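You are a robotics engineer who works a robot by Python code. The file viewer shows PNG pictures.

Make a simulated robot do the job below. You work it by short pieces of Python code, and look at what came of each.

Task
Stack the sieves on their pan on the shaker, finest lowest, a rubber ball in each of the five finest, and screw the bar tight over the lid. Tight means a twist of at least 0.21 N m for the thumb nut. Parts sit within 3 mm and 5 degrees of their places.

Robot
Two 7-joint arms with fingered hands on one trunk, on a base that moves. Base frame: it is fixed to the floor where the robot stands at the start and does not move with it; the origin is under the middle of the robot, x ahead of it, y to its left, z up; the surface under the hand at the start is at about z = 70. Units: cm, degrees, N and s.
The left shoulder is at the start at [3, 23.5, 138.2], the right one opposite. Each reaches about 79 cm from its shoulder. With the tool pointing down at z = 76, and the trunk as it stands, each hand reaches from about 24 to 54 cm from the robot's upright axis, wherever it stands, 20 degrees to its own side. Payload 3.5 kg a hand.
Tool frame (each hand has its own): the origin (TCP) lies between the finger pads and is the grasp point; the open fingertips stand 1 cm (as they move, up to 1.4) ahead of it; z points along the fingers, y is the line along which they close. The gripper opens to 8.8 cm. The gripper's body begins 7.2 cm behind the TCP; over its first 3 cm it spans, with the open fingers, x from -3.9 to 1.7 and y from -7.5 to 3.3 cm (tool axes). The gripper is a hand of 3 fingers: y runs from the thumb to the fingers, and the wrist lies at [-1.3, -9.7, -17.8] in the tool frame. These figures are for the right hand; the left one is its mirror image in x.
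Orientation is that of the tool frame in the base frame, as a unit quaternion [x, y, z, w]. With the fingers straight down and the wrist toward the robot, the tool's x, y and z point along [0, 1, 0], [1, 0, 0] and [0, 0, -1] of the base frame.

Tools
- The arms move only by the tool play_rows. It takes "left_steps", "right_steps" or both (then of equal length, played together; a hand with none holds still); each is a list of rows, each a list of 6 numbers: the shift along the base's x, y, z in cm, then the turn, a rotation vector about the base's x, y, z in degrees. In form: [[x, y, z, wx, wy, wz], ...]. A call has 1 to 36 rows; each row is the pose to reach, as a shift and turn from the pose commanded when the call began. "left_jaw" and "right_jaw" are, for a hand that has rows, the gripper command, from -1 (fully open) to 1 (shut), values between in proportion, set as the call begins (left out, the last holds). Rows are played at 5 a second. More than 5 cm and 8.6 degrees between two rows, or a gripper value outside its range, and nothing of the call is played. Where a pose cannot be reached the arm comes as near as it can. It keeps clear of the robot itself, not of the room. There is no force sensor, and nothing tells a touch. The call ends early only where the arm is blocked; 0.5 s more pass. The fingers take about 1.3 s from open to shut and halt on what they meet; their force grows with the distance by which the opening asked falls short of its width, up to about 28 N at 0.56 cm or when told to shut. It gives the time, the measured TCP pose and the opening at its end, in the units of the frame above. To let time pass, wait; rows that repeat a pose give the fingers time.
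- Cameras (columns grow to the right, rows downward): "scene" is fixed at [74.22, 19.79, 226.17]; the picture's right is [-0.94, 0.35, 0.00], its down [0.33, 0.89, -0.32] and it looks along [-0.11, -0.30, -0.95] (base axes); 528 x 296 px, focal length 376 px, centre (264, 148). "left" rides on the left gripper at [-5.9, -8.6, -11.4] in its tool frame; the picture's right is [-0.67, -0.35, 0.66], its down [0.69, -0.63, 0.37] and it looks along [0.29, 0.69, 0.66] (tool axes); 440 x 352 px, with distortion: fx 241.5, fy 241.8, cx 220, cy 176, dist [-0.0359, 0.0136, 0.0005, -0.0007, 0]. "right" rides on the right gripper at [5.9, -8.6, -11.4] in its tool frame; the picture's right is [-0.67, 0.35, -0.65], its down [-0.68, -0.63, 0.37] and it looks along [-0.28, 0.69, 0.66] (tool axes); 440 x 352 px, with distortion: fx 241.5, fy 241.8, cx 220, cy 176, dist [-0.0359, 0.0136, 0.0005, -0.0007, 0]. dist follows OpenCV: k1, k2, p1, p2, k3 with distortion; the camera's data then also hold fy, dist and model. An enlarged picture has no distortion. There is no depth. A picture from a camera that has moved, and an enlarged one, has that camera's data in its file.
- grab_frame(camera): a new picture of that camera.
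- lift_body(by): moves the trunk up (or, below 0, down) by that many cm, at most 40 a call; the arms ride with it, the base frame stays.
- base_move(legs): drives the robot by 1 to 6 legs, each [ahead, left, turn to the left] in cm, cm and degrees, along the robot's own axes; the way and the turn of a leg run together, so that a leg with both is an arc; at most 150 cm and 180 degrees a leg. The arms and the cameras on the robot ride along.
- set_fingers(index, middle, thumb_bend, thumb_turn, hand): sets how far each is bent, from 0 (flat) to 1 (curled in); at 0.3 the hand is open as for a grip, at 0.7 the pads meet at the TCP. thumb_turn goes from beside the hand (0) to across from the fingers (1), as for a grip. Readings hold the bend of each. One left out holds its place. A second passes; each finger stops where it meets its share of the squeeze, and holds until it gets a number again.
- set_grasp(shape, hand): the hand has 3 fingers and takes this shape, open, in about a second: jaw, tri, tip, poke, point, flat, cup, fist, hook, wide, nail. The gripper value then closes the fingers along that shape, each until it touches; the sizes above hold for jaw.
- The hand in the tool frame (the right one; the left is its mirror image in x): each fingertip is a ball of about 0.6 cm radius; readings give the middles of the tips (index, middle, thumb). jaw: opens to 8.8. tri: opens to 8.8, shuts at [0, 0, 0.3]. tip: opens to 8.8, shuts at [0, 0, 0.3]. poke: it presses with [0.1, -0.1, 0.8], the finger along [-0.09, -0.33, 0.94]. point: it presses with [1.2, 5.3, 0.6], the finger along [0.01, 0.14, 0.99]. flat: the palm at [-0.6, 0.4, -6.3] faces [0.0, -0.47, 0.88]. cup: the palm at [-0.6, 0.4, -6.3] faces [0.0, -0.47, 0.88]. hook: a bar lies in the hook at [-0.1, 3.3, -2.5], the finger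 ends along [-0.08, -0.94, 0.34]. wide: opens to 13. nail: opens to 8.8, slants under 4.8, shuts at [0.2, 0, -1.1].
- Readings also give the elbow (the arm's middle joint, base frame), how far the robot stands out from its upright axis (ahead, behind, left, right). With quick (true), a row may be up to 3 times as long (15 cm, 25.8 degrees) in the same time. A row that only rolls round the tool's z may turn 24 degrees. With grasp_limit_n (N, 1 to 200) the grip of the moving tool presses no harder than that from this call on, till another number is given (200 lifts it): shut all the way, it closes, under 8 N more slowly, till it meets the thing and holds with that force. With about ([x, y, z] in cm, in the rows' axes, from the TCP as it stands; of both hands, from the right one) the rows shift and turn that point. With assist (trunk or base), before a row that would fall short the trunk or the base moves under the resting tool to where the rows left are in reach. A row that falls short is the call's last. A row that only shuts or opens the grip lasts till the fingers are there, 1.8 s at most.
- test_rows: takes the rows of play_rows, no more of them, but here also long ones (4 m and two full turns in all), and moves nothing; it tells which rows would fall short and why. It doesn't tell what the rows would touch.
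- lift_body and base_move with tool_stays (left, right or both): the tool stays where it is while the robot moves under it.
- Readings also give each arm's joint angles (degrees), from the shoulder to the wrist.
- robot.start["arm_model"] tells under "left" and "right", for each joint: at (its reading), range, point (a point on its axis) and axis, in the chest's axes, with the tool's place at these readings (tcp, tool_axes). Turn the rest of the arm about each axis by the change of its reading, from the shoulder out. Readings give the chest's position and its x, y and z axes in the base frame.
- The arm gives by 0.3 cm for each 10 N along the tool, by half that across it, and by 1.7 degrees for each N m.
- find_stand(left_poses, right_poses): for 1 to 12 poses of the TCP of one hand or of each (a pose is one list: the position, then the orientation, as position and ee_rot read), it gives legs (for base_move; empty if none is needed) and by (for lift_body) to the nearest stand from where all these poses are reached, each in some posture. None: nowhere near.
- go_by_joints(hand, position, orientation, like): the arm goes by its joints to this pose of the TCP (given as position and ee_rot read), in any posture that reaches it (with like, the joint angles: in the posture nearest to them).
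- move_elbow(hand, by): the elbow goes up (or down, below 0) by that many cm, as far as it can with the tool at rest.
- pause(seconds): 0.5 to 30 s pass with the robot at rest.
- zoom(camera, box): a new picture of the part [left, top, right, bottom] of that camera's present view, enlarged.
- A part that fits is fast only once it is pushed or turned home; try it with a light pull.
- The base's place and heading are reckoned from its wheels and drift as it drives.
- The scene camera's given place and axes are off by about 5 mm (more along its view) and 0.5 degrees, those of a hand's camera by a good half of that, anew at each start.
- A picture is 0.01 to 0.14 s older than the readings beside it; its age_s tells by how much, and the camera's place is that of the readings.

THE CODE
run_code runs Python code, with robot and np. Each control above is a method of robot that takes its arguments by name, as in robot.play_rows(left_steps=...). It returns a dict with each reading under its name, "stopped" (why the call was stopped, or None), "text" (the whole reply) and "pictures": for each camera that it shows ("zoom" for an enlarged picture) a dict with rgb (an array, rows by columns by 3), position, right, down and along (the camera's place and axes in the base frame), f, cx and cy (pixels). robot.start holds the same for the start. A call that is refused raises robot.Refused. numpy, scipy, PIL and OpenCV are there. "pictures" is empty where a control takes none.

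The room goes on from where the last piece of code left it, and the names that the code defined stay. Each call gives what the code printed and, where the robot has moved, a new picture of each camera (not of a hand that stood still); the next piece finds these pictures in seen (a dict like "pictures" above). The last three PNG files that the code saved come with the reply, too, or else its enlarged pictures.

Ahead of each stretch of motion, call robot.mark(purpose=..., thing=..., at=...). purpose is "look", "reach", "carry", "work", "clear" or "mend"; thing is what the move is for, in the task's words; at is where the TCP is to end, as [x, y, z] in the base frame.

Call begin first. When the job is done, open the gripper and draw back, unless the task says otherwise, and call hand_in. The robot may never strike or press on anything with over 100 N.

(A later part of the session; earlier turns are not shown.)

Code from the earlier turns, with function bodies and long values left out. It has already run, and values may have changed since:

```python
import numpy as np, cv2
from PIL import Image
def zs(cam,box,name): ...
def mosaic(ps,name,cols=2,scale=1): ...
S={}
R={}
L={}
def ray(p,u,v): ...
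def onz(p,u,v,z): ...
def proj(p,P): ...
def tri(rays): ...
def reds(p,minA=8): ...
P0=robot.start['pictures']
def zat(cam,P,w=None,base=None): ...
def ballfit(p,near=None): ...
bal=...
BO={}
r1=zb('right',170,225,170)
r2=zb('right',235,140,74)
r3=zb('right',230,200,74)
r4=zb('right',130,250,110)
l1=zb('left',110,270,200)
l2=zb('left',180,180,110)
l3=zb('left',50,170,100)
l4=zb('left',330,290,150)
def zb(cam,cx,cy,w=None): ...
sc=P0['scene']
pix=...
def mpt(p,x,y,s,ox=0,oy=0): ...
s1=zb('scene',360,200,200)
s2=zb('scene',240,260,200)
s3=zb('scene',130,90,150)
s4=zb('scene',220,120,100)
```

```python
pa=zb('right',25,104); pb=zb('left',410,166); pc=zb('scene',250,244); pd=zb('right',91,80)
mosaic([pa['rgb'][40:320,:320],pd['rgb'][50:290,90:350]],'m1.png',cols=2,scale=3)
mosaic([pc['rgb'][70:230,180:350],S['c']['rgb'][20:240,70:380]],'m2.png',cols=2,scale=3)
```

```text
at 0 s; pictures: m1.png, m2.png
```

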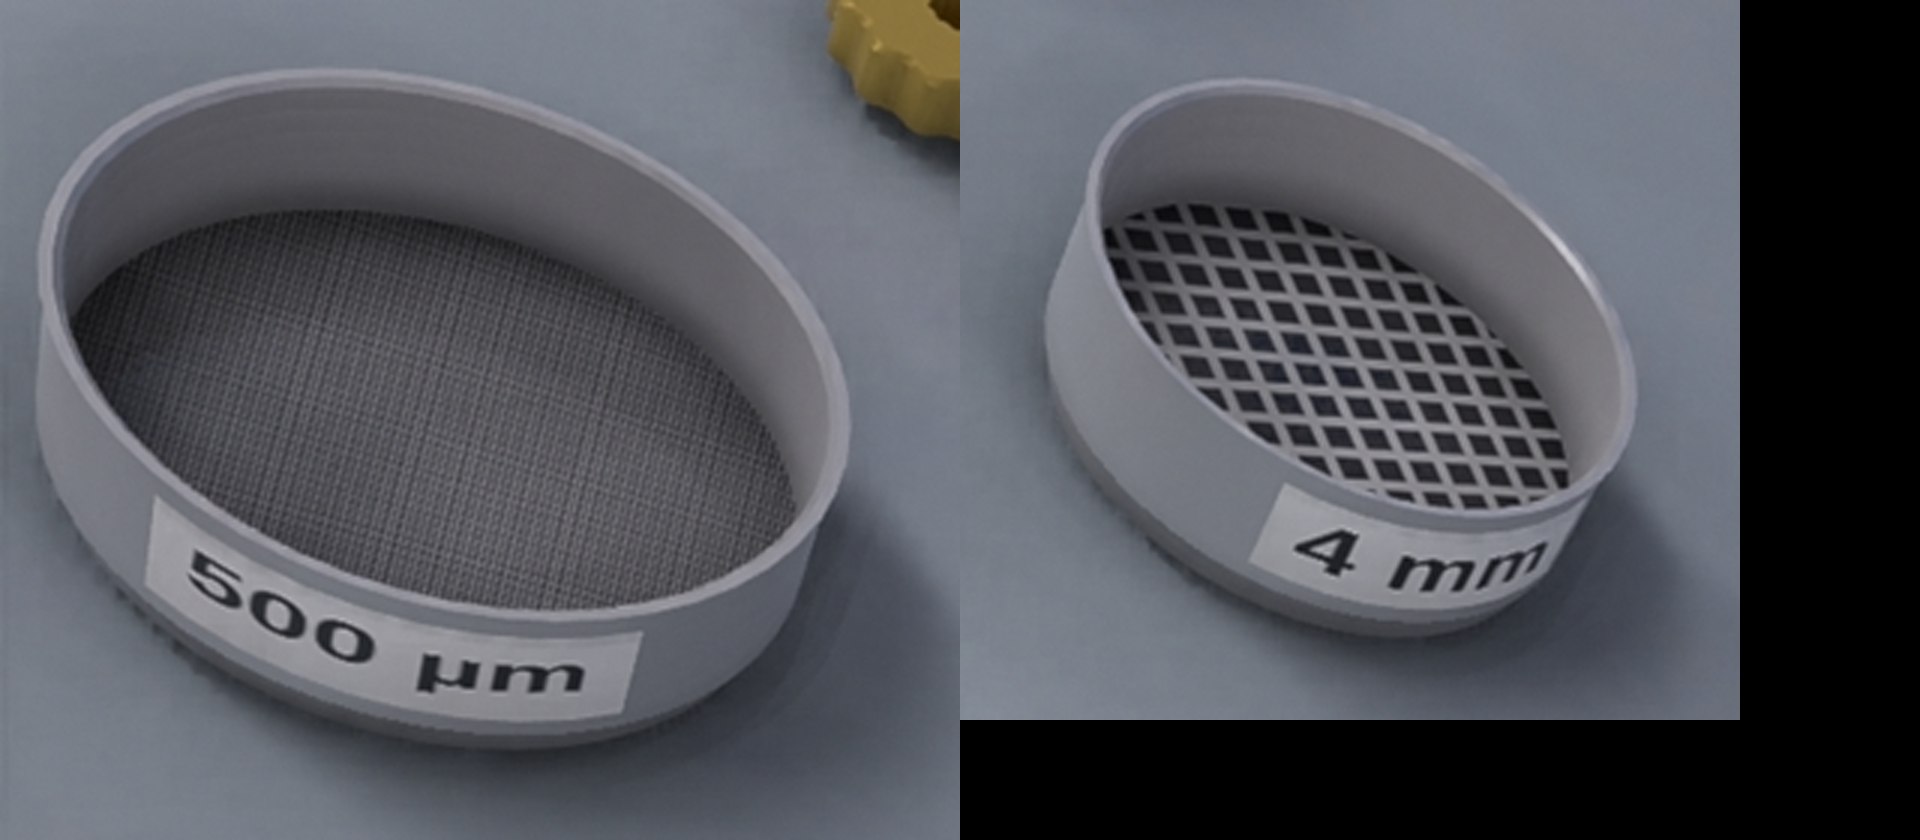

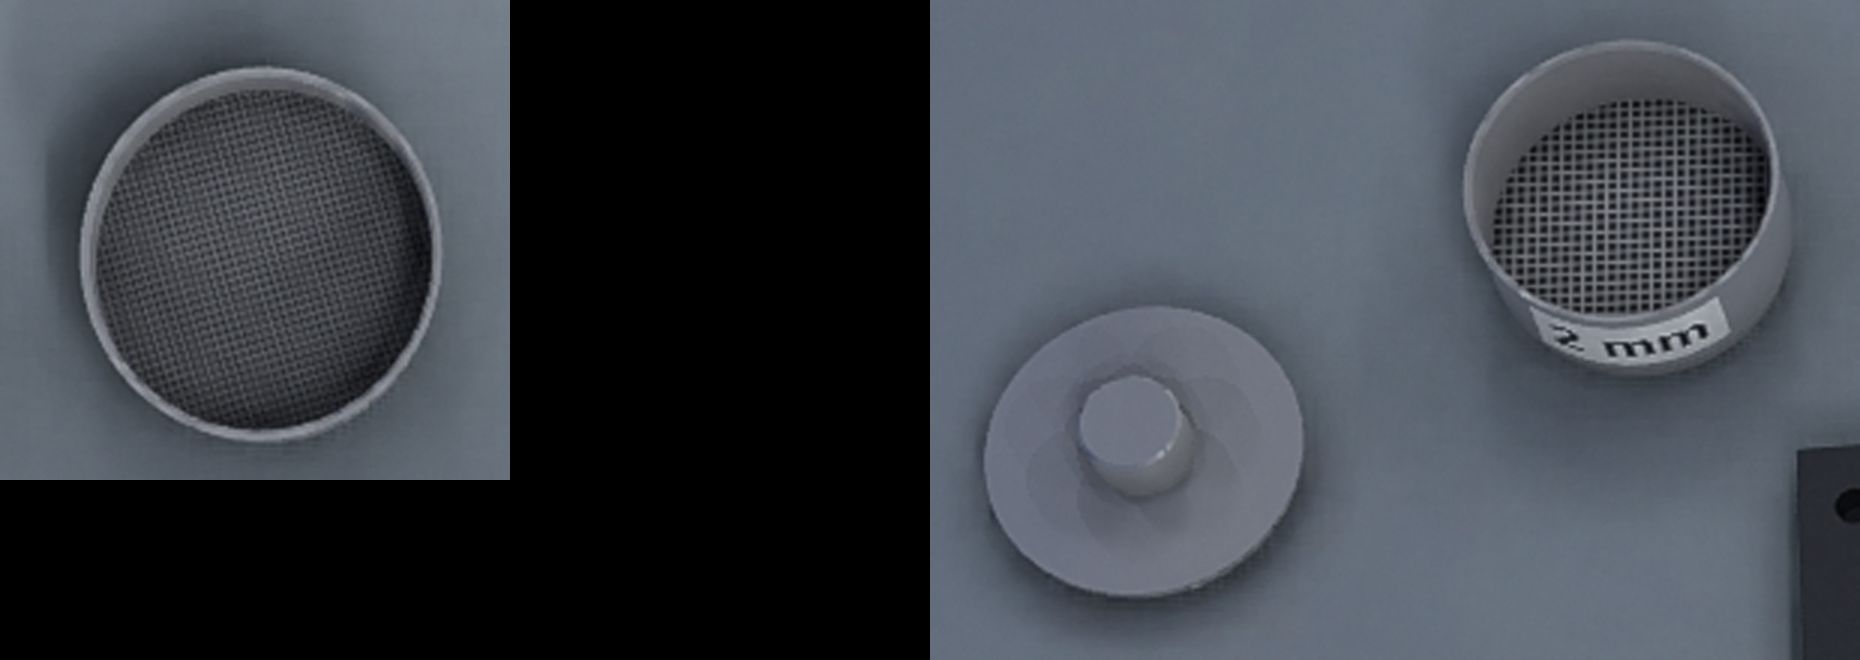

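```python
from scipy.spatial.transform import Rotation as Rot
from scipy.optimize import least_squares
from scipy.ndimage import map_coordinates, gaussian_filter, gaussian_filter1d
CAL={k:np.zeros(6) for k in ('scene','left','right')}   # rotvec(rad, cam frame), shift (cm, cam frame)
def cor(p,c=None,off=None):
    c=CAL[p['cam']] if c is None else c
    M=np.stack([p['right'],p['down'],p['along']],1)
    U,_,Vt=np.linalg.svd(M);M=U@Vt
    pos=np.array(p['position'])+M@c[3:]
    M=M@Rot.from_rotvec(c[:3]).as_matrix()
    if off is not None:
        Rz=Rot.from_rotvec([0,0,off[2]]).as_matrix(); piv=np.array([60,-50,0.])
        pos=Rz@(pos-piv)+piv+np.array([off[0],off[1],0]);M=Rz@M
    q=dict(p);q.update(position=pos,right=M[:,0],down=M[:,1],along=M[:,2]);return q
def circ(c,r,n=120,Rm=None,a=None):
    a=np.linspace(0,2*np.pi,n,endpoint=False) if a is None else a
    P=np.stack([r*np.cos(a),r*np.sin(a),0*a],1)
    if Rm is not None: P=P@Rm.T
    return P+np.array(c)
def gray(p,s=0.6): return gaussian_filter(p['rgb'].astype(float).mean(2),s)
def samp(g,pts): return map_coordinates(g,[pts[...,1]-.5,pts[...,0]-.5],order=1,mode='nearest')
def curve(p,c,r,n=120,Rm=None):
    q=proj(p,circ(c,r,n,Rm)); t=np.roll(q,-1,0)-np.roll(q,1,0); t/=np.linalg.norm(t,axis=1)[:,None]
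    N=np.stack([t[:,1],-t[:,0]],1); q2=proj(p,circ(c,r+0.1,n,Rm)); s=((q2-q)*N).sum(1)
    N*=np.sign(s)[:,None]; return q,N,np.abs(s)*10
def inside(p,q,m=4):
    H,W=p['rgb'].shape[:2]; return (q[...,0]>m)&(q[...,0]<W-m)&(q[...,1]>m)&(q[...,1]<H-m)
def ridge(g,q,N,w):
    I=samp(g,q);a=samp(g,q+N*w[...,None]);b=samp(g,q-N*w[...,None])
    return I-0.5*(a+b)-0.25*np.abs(a-b)
def rim_coarse(p,c,r,rng=1.5,st=0.06,wd=0.17):
    g=gray(p,0.9);best=(-1e9,None)
    q0,N,s=curve(p,c,r,72);w=np.maximum(s*wd,2.0)
    for dx in np.arange(-rng,rng+1e-6,st):
        dys=np.arange(-rng,rng+1e-6,st)
        P=circ(c,r,72)[None]+np.stack([dx+0*dys,dys,0*dys],1)[:,None]
        q=proj(p,P.reshape(-1,3)).reshape(len(dys),72,2)
        v=(np.clip(ridge(g,q,N[None],np.broadcast_to(w,q.shape[:2])),-6,12)*inside(p,q)).sum(1)
        i=v.argmax()
        if v[i]>best[0]: best=(v[i],np.array(c)+[dx,dys[i],0])
    return best[1],best[0]/72
def rim_pts(p,c,r,win=3,wd=0.17,n=120,Rm=None,thr=2.0):
    g=gray(p,0.7);q,N,s=curve(p,c,r,n,Rm);w=np.maximum(s*wd,1.8)
    ts=np.arange(-win,win+.01,.2)
    T=np.stack([-N[:,1],N[:,0]],1)
    V=np.stack([sum(ridge(g,q+N*t+T*k,N,w) for k in (-2,-1,0,1,2))/5 for t in ts],1)
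    i=V.argmax(1);ok=(V.max(1)>thr)&(i>0)&(i<len(ts)-1)&inside(p,q,8)
    return (q+N*ts[i][:,None])[ok]
def rays(p,uv):
    x=(uv[:,0]-p['cx'])/p['f'];y=(uv[:,1]-p['cy'])/p.get('fy',p['f'])
    if p.get('dist') is not None:
        K=np.array([[p['f'],0,p['cx']],[0,p.get('fy',p['f']),p['cy']],[0,0,1]])
        xy=cv2.undistortPoints(uv[:,None].astype(float),K,np.array(p['dist'],float))[:,0];x,y=xy[:,0],xy[:,1]
    return np.outer(x,p['right'])+np.outer(y,p['down'])+np.array(p['along'])
def circ_res(p,uv,c,r,Rm=None):
    Rm=np.eye(3) if Rm is None else Rm
    o=(np.array(p['position'])-c)@Rm
    def rad(uv):
        d=rays(p,uv)@Rm;X=o+d*(-o[2]/d[:,2])[:,None];return np.hypot(X[:,0],X[:,1])
    r0=rad(uv);gx=rad(uv+[.5,0])-r0;gy=rad(uv+[0,.5])-r0
    return (r0-r)/(2*np.hypot(gx,gy))
def rim_fit(p,c,r,coarse=1.5,freer=False,wd=0.17):
    c=np.array(c,float)
    if coarse: c,sc_=rim_coarse(p,c,r,coarse,wd=wd)
    for win in (4,2.5):
        uv=rim_pts(p,c,r,win,wd)
        if len(uv)<12: return c,r,uv,9
        f=lambda x: circ_res(p,uv,np.array([x[0],x[1],c[2]]),x[2] if freer else r)
        s=least_squares(f,[c[0],c[1],r],loss='soft_l1',f_scale=0.5)
        c=np.array([s.x[0],s.x[1],c[2]]); r=s.x[2] if freer else r
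    k=np.abs(s.fun)<1.2
    return c,r,uv[k],float(np.sqrt((s.fun[k]**2).mean()))
def draw(p,curves=(),pts=(),scale=1):
    im=cv2.resize(p['rgb'],None,fx=scale,fy=scale,interpolation=cv2.INTER_CUBIC).copy()
    cols=[(0,255,0),(255,255,0),(0,255,255),(255,0,255),(255,128,0)]
    for k,C in enumerate(curves):
        for q in proj(p,C)*scale:
            if 0<=q[0]<im.shape[1]-1 and 0<=q[1]<im.shape[0]-1: im[int(q[1]),int(q[0])]=cols[k%5]; im[int(q[1]),int(q[0])+1]=cols[k%5]
    for q in pts:
        q=np.array(q)*scale
        if 0<=q[0]<im.shape[1] and 0<=q[1]<im.shape[0]: cv2.circle(im,(int(q[0]),int(q[1])),1,(255,0,0),-1)
    return im
for k in P0: P0[k]['cam']=k
SV={k:onz(sc,u,v,73) for k,(u,v) in pix.items()}
OBS=[];ims=[]
for cam,keys in dict(scene=list(SV),left=['H','I','J','G','F','pan','D'],right=['H','G','F','E','D','pan','B','A','C']).items():
    for k in keys:
        u,v=proj(P0[cam],SV[k])[0]; p=zb(cam,u,v)
        c,r,uv,e=rim_fit(p,SV[k],3.9,2.0,True)
        print(cam,k,c,round(r,3),len(uv),round(e,2))
        OBS.append(dict(p=p,k=k,uv=uv,st=0)); ims.append(draw(p,[],uv))
mosaic(ims[11:],'m1.png',cols=4)
```

```text
scene A [ 38.51 -67.93  73.  ] 3.898 120 0.12
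scene B [ 40.98 -52.15  73.  ] 3.897 114 0.27
scene C [ 76.96 -67.75  73.  ] 3.896 120 0.19
scene pan [ 76.37 -24.64  73.  ] 3.881 120 0.2
scene D [ 63.05 -25.21  73.  ] 3.889 114 0.3
scene E [ 52.49 -23.03  73.  ] 3.884 120 0.24
scene F [62.5  -8.49 73.  ] 3.891 120 0.22
scene G [81.76 -9.94 73.  ] 3.892 120 0.2
scene H [88.47  5.3  73.  ] 3.89 120 0.19
scene I [75.05  6.82 73.  ] 3.892 120 0.16
scene J [59.45 10.45 73.  ] 3.893 120 0.24
left H [87.64  6.65 73.  ] 3.935 120 0.33
left I [74.04  8.04 73.  ] 3.954 120 0.26
left J [58.21 11.51 73.  ] 3.957 120 0.3
left G [80.97 -8.86 73.  ] 3.938 119 0.43
left F [61.49 -7.63 73.  ] 3.938 115 0.31
left pan [ 75.65 -23.78  73.  ] 3.923 115 0.43
left D [ 62.19 -24.55  73.  ] 3.928 116 0.4
right H [88.13  6.66 73.  ] 3.916 118 0.41
right G [81.5  -8.77 73.  ] 3.928 120 0.47
right F [62.08 -7.47 73.  ] 3.944 120 0.38
right E [ 52.05 -22.26  73.  ] 3.941 118 0.29
right D [ 62.76 -24.37  73.  ] 3.939 117 0.38
right pan [ 76.2  -23.67  73.  ] 3.924 120 0.35
right B [ 40.63 -51.86  73.  ] 3.929 113 0.48
right A [ 38.25 -67.83  73.  ] 3.935 64 0.31
right C [ 77.1  -67.16  73.  ] 3.912 99 0.26
at 0 s; pictures: m1.png
```

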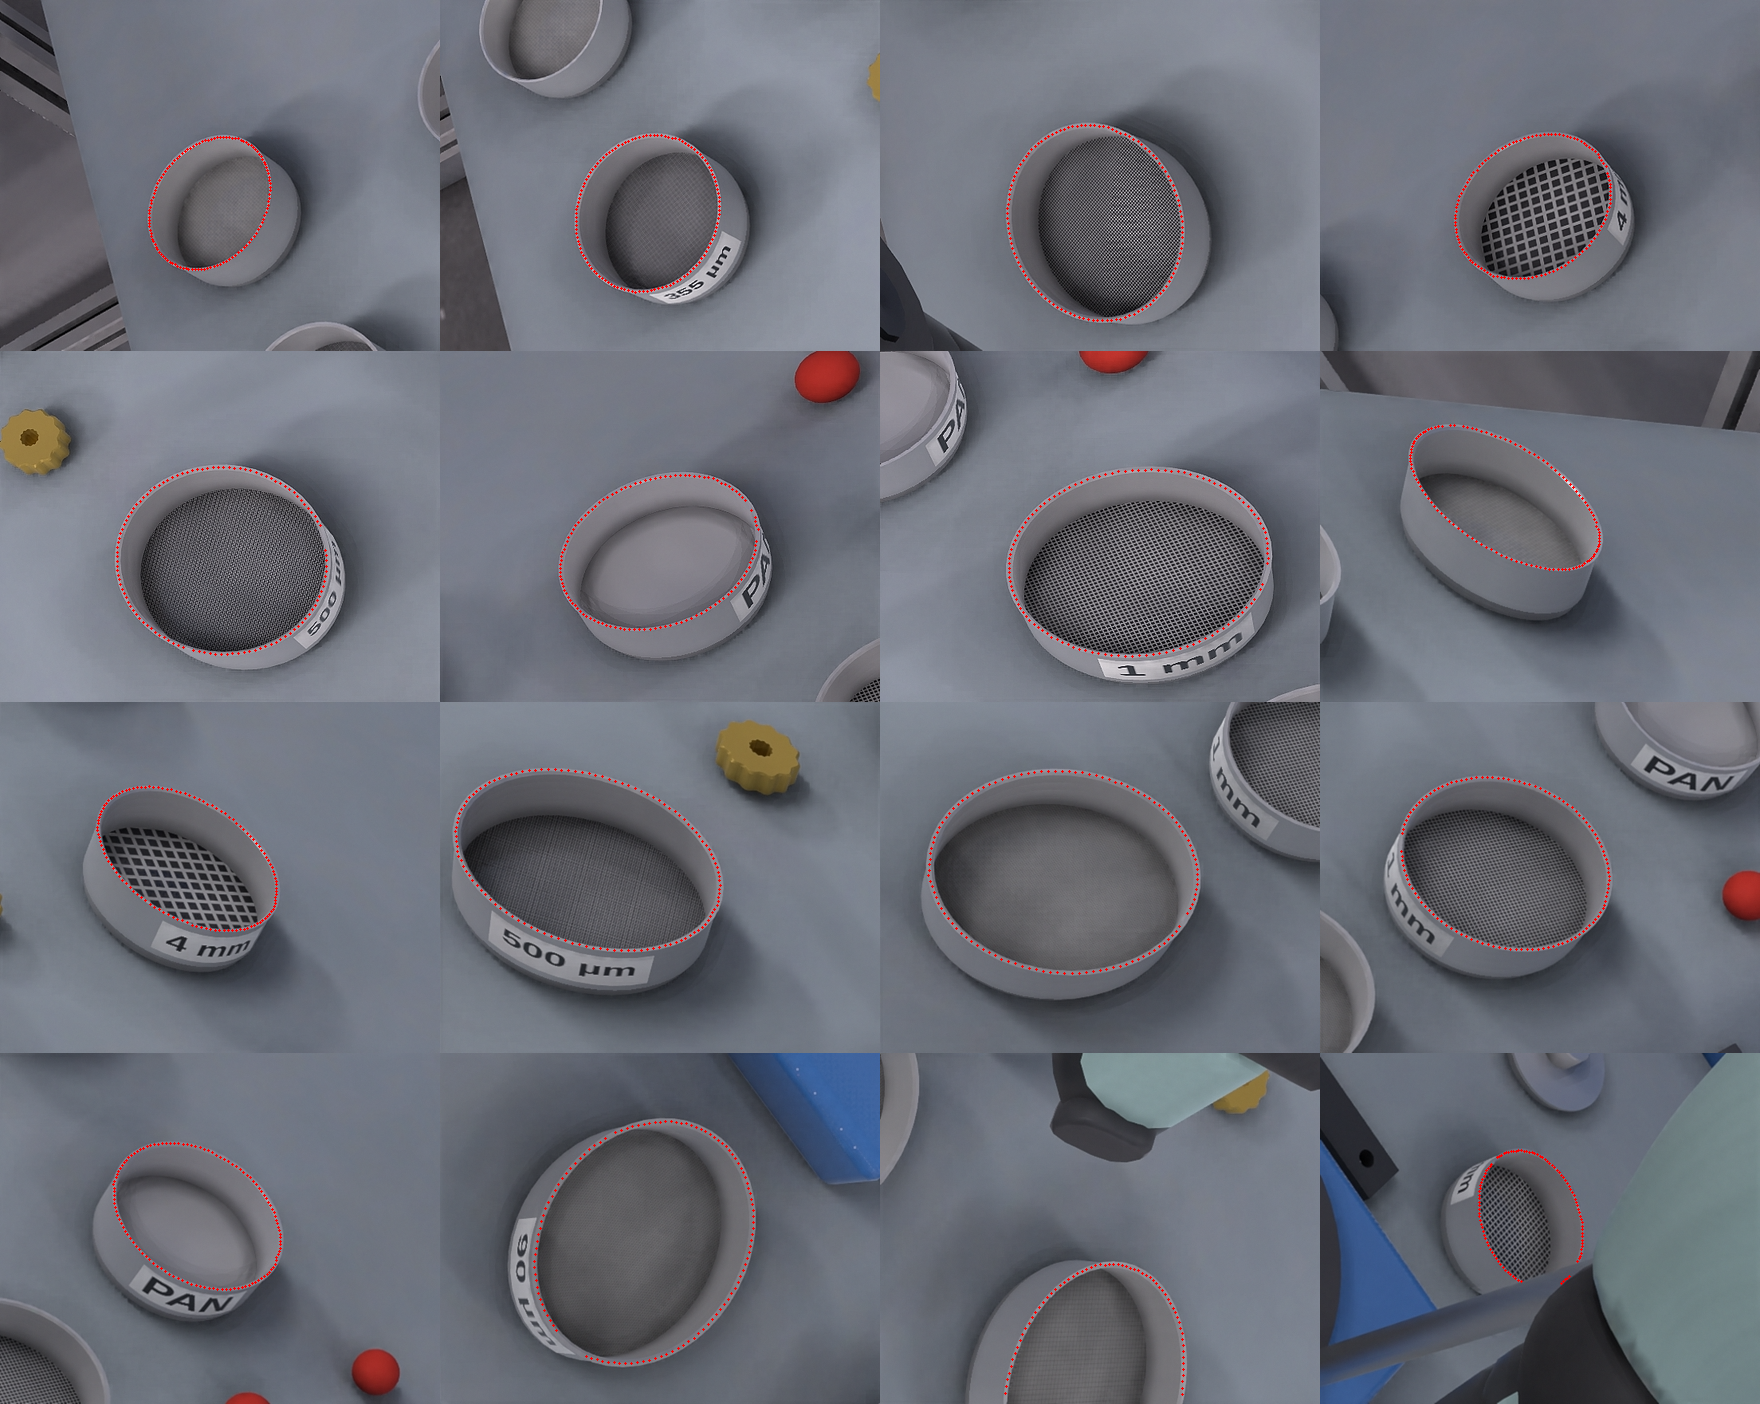

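```python
PT=[]  # point obs: dict(p,k,uv,st)
for b,d in BO.items():
    for cam,(p,c,a) in d.items():
        p['cam']=cam; PT.append(dict(p=p,k=b,uv=np.array(c),st=0,s=1.0))
for k in S: S[k]['cam']='scene'
for p in (r1,r2,r3,r4): p['cam']='right'
def addpt(k,p,x,y,s=1,ox=0,oy=0,st=0,sig=1.5): PT.append(dict(p=p,k=k,uv=np.array([(x-ox)/s,(y-oy)/s]),st=st,s=sig))
addpt('shL',S['b'],1038,42,1.5,792,0);addpt('shL',r2,1287,248,1.8,792,0,sig=3)
addpt('knob',S['c'],205,686,1.5,0,444);addpt('knob',r3,412,833,1.8,0,632)
addpt('hR',S['c'],567,727,1.5,0,444);addpt('hR',r3,38,1042,1.8,0,632)
addpt('hL',S['d'],920,466,1.5,792,444);addpt('hL',r1,396,60,1.8)
addpt('n2',S['f'],1275,248,1.5,792,0);addpt('n2',R['d'],381,474,1.2,0,422);addpt('n2',L['e'],554,489,1.2,528,422)
R['d']['cam']='right';L['e']['cam']='left'
W={}  # world parameters
for k in SV: W[k]=SV[k][:2].copy()
W['zt']=np.array([73.]);W['rm']=np.array([3.9])
PTS=dict(b1=[46.3,-30.5,70.6],b2=[78.6,-35,70.6],b3=[71.2,-32,70.6],b4=[51.5,-10,70.6],b5=[53,-6,70.6],shL=[62.2,-42.5,110.3],knob=[90.5,-65.6,72.3],hR=[74.2,-57.9,70.7],hL=[78.1,-43.3,70.7],n2=[73,-6,71])
for k,v in PTS.items(): W[k]=np.array(v,float)
OFF={0:np.zeros(3)}
def BA(verbose=True,viewnoise=True):
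    names=[('W',k) for k in W]+[('C',k) for k in CAL]+[('O',k) for k in OFF if k!=0]
    views=sorted({o['p']['vid'] for o in OBS+PT if 'vid' in o['p']})
    for v in views: VN.setdefault(v,np.zeros(6))
    names+=[('V',v) for v in views]
    D={'W':W,'C':CAL,'O':OFF,'V':VN}
    x0=np.concatenate([D[a][k] for a,k in names]);sl={};i=0
    for a,k in names: n=len(D[a][k]);sl[(a,k)]=slice(i,i+n);i+=n
    def cam(x,o):
        c=x[sl[('C',o['p']['cam'])]].copy()
        if 'vid' in o['p']: c=c+x[sl[('V',o['p']['vid'])]]
        return cor(o['p'],c,None if o['st']==0 else x[sl[('O',o['st'])]])
    blocks=[]
    def deps(o): return [('C',o['p']['cam'])]+([('V',o['p']['vid'])] if 'vid' in o['p'] else [])+([('O',o['st'])] if o['st']!=0 else [])
    for o in OBS:
        w=x0[sl[('W',o['k'])]];rk=o.get('rk','rm')
        def f(x,o=o,rk=rk):
            w=x[sl[('W',o['k'])]]
            c=np.array([w[0],w[1],w[2] if len(w)==3 else x[sl[('W','zt')]][0]])
            uv=o['uv'][::3]
            return circ_res(cam(x,o),uv,c,x[sl[('W',rk)]][0])/o.get('s',1.0)
        blocks.append((f,deps(o)+[('W',o['k']),('W','zt'),('W',rk)],o))
    for o in PT:
        blocks.append((lambda x,o=o:(proj(cam(x,o),x[sl[('W',o['k'])]])[0]-o['uv'])/o['s'],deps(o)+[('W',o['k'])],o))
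    for k in CAL:
        sg=np.array([.0087]*3+[.5,.5,1.0]) if k=='scene' else np.array([.005]*3+[.3]*3)
        blocks.append((lambda x,k=k,sg=sg:x[sl[('C',k)]]/sg,[('C',k)],None))
    for v in views: blocks.append((lambda x,v=v:x[sl[('V',v)]]/np.array([.0012]*3+[.03]*3),[('V',v)],None))
    for k in OFF:
        if k!=0: blocks.append((lambda x,k=k:x[sl[('O',k)]]/np.array([3,3,.05]),[('O',k)],None))
    for f,d in EXTRA: blocks.append((lambda x,f=f,d=d:np.atleast_1d(f(*[x[sl[('W',k)]] for k in d])),[('W',k) for k in d],None))
    x=x0.copy()
    for it in range(6):
        H=np.eye(len(x))*1e-4;g=np.zeros(len(x))
        for f,d,o in blocks:
            r=f(x);idx=sorted({j for k in d for j in range(sl[k].start,sl[k].stop)})
            J=np.zeros((len(r),len(idx)))
            for m,j in enumerate(idx):
                y=x.copy();y[j]+=1e-5;J[:,m]=(f(y)-r)/1e-5
            w=1/np.sqrt(1+r**2/2) if o is not None else np.ones(len(r))
            H[np.ix_(idx,idx)]+=J.T@(J*w[:,None]);g[idx]+=J.T@(r*w)
        dx=-np.linalg.solve(H,g);x+=dx
        if np.abs(dx).max()<2e-3: break
    sd=np.sqrt(np.diag(np.linalg.inv(H)))
    for a,k in names: D[a][k]=x[sl[(a,k)]].copy()
    if verbose:
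        for a,k in names:
            if a=='V': continue
            v=D[a][k].copy();s=sd[sl[(a,k)]].copy()
            if a=='C': v[:3]*=57.3;s[:3]*=57.3
            if a=='O': v[2]*=57.3;s[2]*=57.3
            print(a,k,v,'+-',s)
        print('res',[(o['p']['cam'][0]+str(o['st'])+o['k'],round(float(np.sqrt((f(x)**2).mean())),1)) for f,d,o in blocks if o is not None and np.sqrt((f(x)**2).mean())>0.7])
VN={};EXTRA=[]
for k in ('b2','b3','b4','b5'): EXTRA.append((lambda a,b:(a[2]-b[2])/0.01,['b1',k]))
EXTRA.append((lambda a,b:(a[2]-b[2])/0.01,['hR','hL']))
BA()
```

```text
W A [ 38.09 -67.4 ] +- [0.26 0.43]
W B [ 40.42 -51.71] +- [0.23 0.33]
W C [ 76.3  -66.82] +- [0.39 0.44]
W pan [ 75.39 -24.04] +- [0.35 0.24]
W D [ 62.16 -24.74] +- [0.28 0.22]
W E [ 51.64 -22.66] +- [0.23 0.21]
W F [61.49 -8.13] +- [0.27 0.23]
W G [80.61 -9.4 ] +- [0.38 0.25]
W H [87.14  5.77] +- [0.43 0.32]
W I [73.81  7.17] +- [0.35 0.31]
W J [58.3  10.63] +- [0.26 0.31]
W zt [74.17] +- [0.52]
W rm [3.86] +- [0.03]
W b1 [ 45.58 -30.31  71.71] +- [0.22 0.22 0.54]
W b2 [ 77.86 -34.7   71.71] +- [0.38 0.27 0.54]
W b3 [ 70.52 -32.02  71.71] +- [0.33 0.25 0.54]
W b4 [ 50.76 -10.08  71.71] +- [0.23 0.22 0.54]
W b5 [52.19 -5.72 71.71] +- [0.23 0.23 0.54]
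W shL [ 61.6  -42.36 110.67] +- [0.29 0.28 0.3 ]
W knob [ 89.81 -65.11  73.07] +- [0.49 0.45 0.56]
W hR [ 73.47 -57.45  71.67] +- [0.38 0.39 0.56]
W hL [ 77.37 -43.01  71.67] +- [0.39 0.32 0.56]
W n2 [71.85 -5.87 72.26] +- [0.34 0.25 0.55]
C scene [ 0.1   0.12 -0.52  0.57  0.03 -0.04] +- [0.06 0.09 0.17 0.31 0.28 0.8 ]
C left [ 0.33  0.26 -0.14 -0.11 -0.17  0.29] +- [0.13 0.09 0.12 0.21 0.21 0.2 ]
C right [ 0.07  0.16  0.01  0.06  0.17 -0.12] +- [0.12 0.08 0.12 0.21 0.24 0.21]
res []
at 0 s; pictures: none, as the robot has not moved
```

```python
dv=W['hL'][:2]-W['hR'][:2]; print(np.degrees(np.arctan2(-dv[0],dv[1])),np.linalg.norm(dv))
TH=np.radians(-15.2)
U=np.array([np.cos(TH),np.sin(TH),0]);V=np.array([-np.sin(TH),np.cos(TH),0]);Z=np.array([0,0,1.])
def uv_(P): P=np.r_[P[:2],0]; return np.array([P@U,P@V])
def xy_(u,v,z=0): return U*u+V*v+Z*z
for k in W:
    if len(W[k])>1: print(k,uv_(W[k]))
R0=np.array([[0,1,0],[1,0,0],[0,0,-1.]])
def ori(yaw,pitch=0,roll=0):
    # yaw: heading of tool y (deg, base frame); pitch>0 tips the fingers forward
    return Rot.from_euler('z',yaw,degrees=True).as_matrix()@Rot.from_euler('y',-pitch,degrees=True).as_matrix()@Rot.from_euler('x',roll,degrees=True).as_matrix()@R0
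def quat(Rm): return list(Rot.from_matrix(Rm).as_quat())
def pose(P,Rm): return [float(a) for a in list(P)+quat(Rm)]
seat=np.array([59.6,-49.8,0])
def fs(l=None,r=None):
    kw={}
    if l: kw['left_poses']=l
    if r: kw['right_poses']=r
    o=robot.find_stand(**kw); print(o['text']); return o
o=fs(r=[pose([*W['knob'][:2],72.5],ori(-15))])
print(o.keys())
o=fs(l=[pose([*W['H'],72.5],ori(0))])
o=fs(l=[pose([*W['H'],72.5],ori(0)),pose([*seat[:2],78],ori(-40)),pose([*seat[:2],116],ori(-40))])
o=fs(l=[pose([*W['H'],72.5],ori(0)),pose([*seat[:2],78],ori(-40)),pose([*seat[:2],116],ori(-40))],r=[pose([*W['A'],72.5],ori(-15)),pose([*seat[:2],78],ori(-15))])
print(robot.test_rows(right_steps=[[0,-12,-46,0,0,0]])['text'])
print(robot.test_rows(right_steps=[[20,12,-46,0,0,0]])['text'])
```

```text
-15.094182490789528 14.96007453019024
A [ 54.43 -55.06]
B [ 52.57 -39.31]
C [ 91.15 -44.47]
pan [79.06 -3.44]
D [66.47 -7.58]
E [55.77 -8.33]
F [61.47  8.28]
G [80.26 12.07]
H [82.58 28.41]
I [69.35 26.27]
J [53.47 25.54]
b1 [ 51.93 -17.3 ]
b2 [ 84.23 -13.08]
b3 [ 76.45 -12.41]
b4 [51.62  3.58]
b5 [51.87  8.16]
shL [ 70.55 -24.72]
knob [103.74 -39.28]
hR [ 85.97 -36.18]
hL [ 85.94 -21.22]
n2 [70.87 13.17]
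legs: [[22.5, -22.5, 0.0]]
by: -40.0
dict_keys(['stopped', 'text', 'legs', 'by', 'pictures'])
legs: [[15.0, -7.5, 0.0]]
by: -40.0
legs: [[15.0, -22.5, 0.0], [0.0, 0.0, -30.0]]
by: -30.0
legs: [[22.5, -22.5, 0.0], [0.0, 0.0, -15.0]]
by: -20.0
right hand would fall short: row 1 (row 1: the arm is stretched; short by 0.7 cm and 0.0 degrees; the last pose is in reach with the trunk moved by -10.0 cm; with assist the robot looks for a place from which the rows are in reach)
right fingertips at the last pose, as now bent (base frame): [[42.9, -50.5, 73.3], [43.0, -51.9, 73.2], [33.0, -51.0, 73.4]]
right hand would fall short: row 1 (row 1: the arm is stretched; short by 6.7 cm and 0.0 degrees; the last pose is in reach with the trunk moved by -15.0 cm; with assist the robot looks for a place from which the rows are in reach)
right fingertips at the last pose, as now bent (base frame): [[62.9, -26.5, 73.3], [63.0, -27.9, 73.2], [53.0, -27.0, 73.4]]
at 0 s; pictures: scene
```

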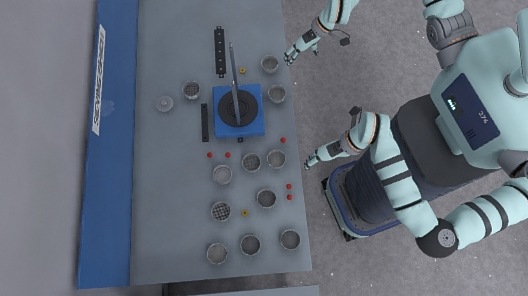

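```python
s1=zb('scene',380,190,160)
cs=cor(s1)
def box(x0,x1,y0,y1,z):
    t=np.linspace(0,1,60)[:,None]
    c=np.array([[x0,y0,z],[x1,y0,z],[x1,y1,z],[x0,y1,z],[x0,y0,z]])
    return np.concatenate([c[i]+(c[i+1]-c[i])*t for i in range(4)])
im=draw(cs,[box(-23,25,-22,22,5),box(-15,15,-15,15,30),box(-15,15,-15,15,70),box(-15,15,-15,15,110)],scale=3)
Image.fromarray(im).save('m1.png')
ra=zb('right',55,300,130); la=zb('left',380,310,130); lb=zb('left',235,210,100); lc=zb('left',130,335,100)
mosaic([ra,la,lb,lc],'m2.png',scale=1.6)
```

```text
at 0 s; pictures: m1.png, m2.png
```

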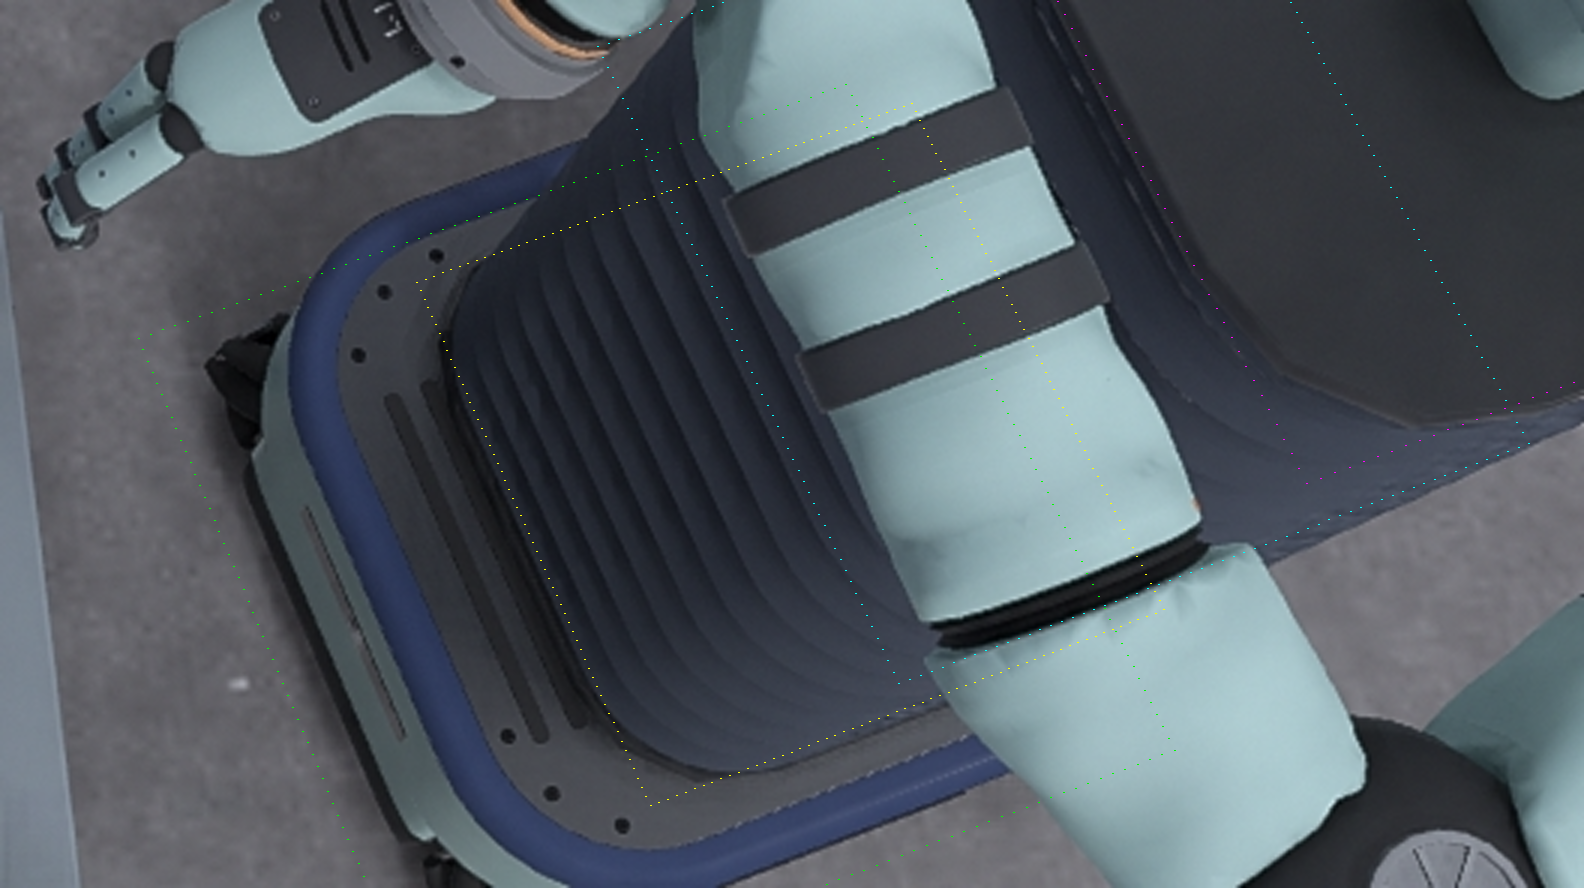

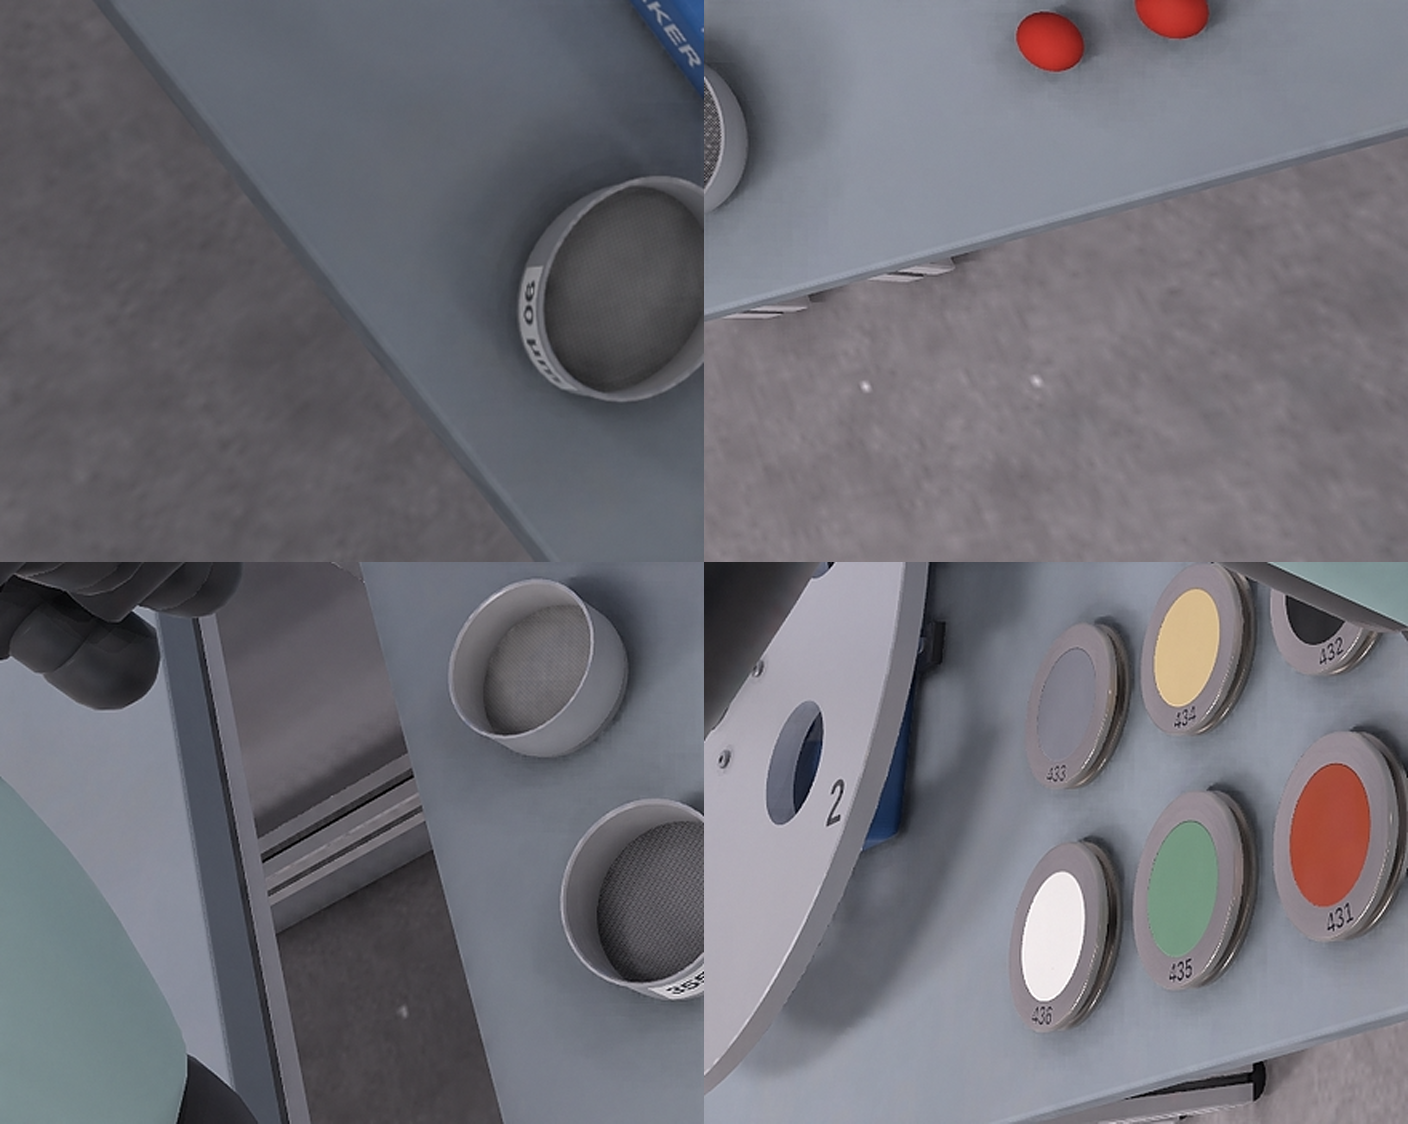

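```python
def zavg(cam,P,n=4,w=None,base=None,off=None):
    base=base or dict(robot.grab_frame(camera=cam)['pictures'][cam],cam=cam)
    u,v=proj(cor(base,off=off),P)[0]
    ps=[zb(cam,u,v,w) for i in range(n)]
    p=dict(ps[0]);p['f32']=np.mean([q['rgb'].astype(np.float32) for q in ps],0);p['rgb']=np.clip(p['f32']+.5,0,255).astype(np.uint8)
    return p
def unwrap(p,c,r=3.97,h=3.4,a0=-180,a1=180,res=30):
    a=np.radians(np.linspace(a0,a1,int(np.radians(a1-a0)*r*res)));zz=np.linspace(0.3,-h,int((h+.3)*res))
    A,ZZ=np.meshgrid(a,zz)
    P=np.stack([c[0]+r*np.cos(A),c[1]+r*np.sin(A),c[2]+ZZ],-1)
    q=proj(p,P.reshape(-1,3)).reshape(*A.shape,2).astype(np.float32)-.5
    im=cv2.remap(p['rgb'],q[...,0],q[...,1],cv2.INTER_CUBIC)
    vis=((p['position'][0]-P[...,0])*np.cos(A)+(p['position'][1]-P[...,1])*np.sin(A))>-3
    im[~vis]//=3
    for t in range(a0,a1,30):
        x=int((t-a0)/(a1-a0)*im.shape[1]);cv2.line(im,(x,0),(x,6),(255,255,0),1);cv2.putText(im,str(t),(x+2,10),0,.35,(255,255,0))
    return im
def flat(p,c,half=3.0,res=50):
    g=np.linspace(-half,half,int(2*half*res));X,Y=np.meshgrid(g,g)
    P=np.stack([c[0]+X,c[1]-Y,c[2]+0*X],-1)
    q=proj(p,P.reshape(-1,3)).reshape(*X.shape,2).astype(np.float32)-.5
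    return cv2.remap(p.get('f32',p['rgb'].astype(np.float32)).mean(2),q[...,0],q[...,1],cv2.INTER_CUBIC)
zt=W['zt'][0]
ims=[];fl=[]
for k in ['A','B','C','E','H','J','D','pan']:
    c=np.r_[W[k],zt];p=cor(zavg('scene',c,6,base=P0['scene']))
    im=unwrap(p,c,a0=-90,a1=270);cv2.putText(im,k,(5,60),0,.7,(0,255,0),2);ims.append(im)
for cam,k in [('right','A'),('right','E'),('right','H'),('left','H'),('left','J'),('right','F')]:
    c=np.r_[W[k],zt];p=cor(zavg(cam,c,3,base=P0[cam]))
    im=unwrap(p,c,a0=-90,a1=270);cv2.putText(im,k+cam[0],(5,60),0,.7,(0,255,0),2);ims.append(im)
mosaic(ims,'m1.png',cols=2,scale=1.2)
for cam,k in [('right','A'),('right','B'),('right','E'),('left','H'),('left','I'),('left','F'),('left','J'),('left','D')]:
    c=np.r_[W[k],zt-2.8];p=cor(zavg(cam,c,8,base=P0[cam]))
    f=flat(p,c,2.2,50);m=f.mean();f=f-gaussian_filter(f,8)
    win=np.outer(np.hanning(len(f)),np.hanning(len(f)))
    F=np.abs(np.fft.fftshift(np.fft.fft2(f*win,(440,440))));F[210:231,210:231]=0
    pk=[];G=F.copy()
    for i in range(4):
        y,x=np.unravel_index(G.argmax(),G.shape);fr=np.hypot(x-220,y-220)/440*50
        pk.append((round(10/fr,2),round(np.degrees(np.arctan2(220-y,x-220))%180),int(G.max())))
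        G[max(y-5,0):y+6,max(x-5,0):x+6]=0;G[max(440-y-5,0):440-y+6,max(440-x-5,0):440-x+6]=0
    print(k,round(m),pk)
    a=np.clip(128+f*12,0,255).astype(np.uint8);b=np.clip(F/F.max()*400,0,255).astype(np.uint8)
    fl+= [np.dstack([cv2.resize(a,(330,330))]*3),np.dstack([cv2.resize(b,(330,330))]*3)]
mosaic(fl,'m2.png',cols=4)
```

```text
A 70 [(np.float64(6.77), 23, 24390), (np.float64(4.56), 21, 21726), (np.float64(3.38), 23, 17854), (np.float64(2.72), 22, 14383)]
B 95 [(np.float64(0.91), 82, 7523), (np.float64(0.88), 86, 4505), (np.float64(0.85), 146, 4380), (np.float64(0.94), 78, 4318)]
E 103 [(np.float64(0.85), 165, 5903), (np.float64(0.68), 164, 4654), (np.float64(0.85), 75, 3923), (np.float64(2.49), 47, 3575)]
H 112 [(np.float64(1.7), 99, 15696), (np.float64(1.7), 9, 12437), (np.float64(3.96), 54, 4996), (np.float64(3.14), 2, 4591)]
I 90 [(np.float64(2.15), 1, 22152), (np.float64(2.15), 91, 21401), (np.float64(1.0), 91, 5806), (np.float64(1.0), 1, 4499)]
F 85 [(np.float64(0.73), 36, 77776), (np.float64(1.13), 90, 59864), (np.float64(1.41), 27, 50266), (np.float64(0.74), 61, 47564)]
J 96 [(np.float64(1.03), 14, 294090), (np.float64(1.03), 104, 274586), (np.float64(1.22), 88, 25748), (np.float64(0.63), 75, 17071)]
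D 90 [(np.float64(1.46), 156, 243288), (np.float64(1.46), 66, 223945), (np.float64(1.03), 21, 77365), (np.float64(0.72), 66, 69374)]
at 0 s; pictures: m1.png, m2.png
```

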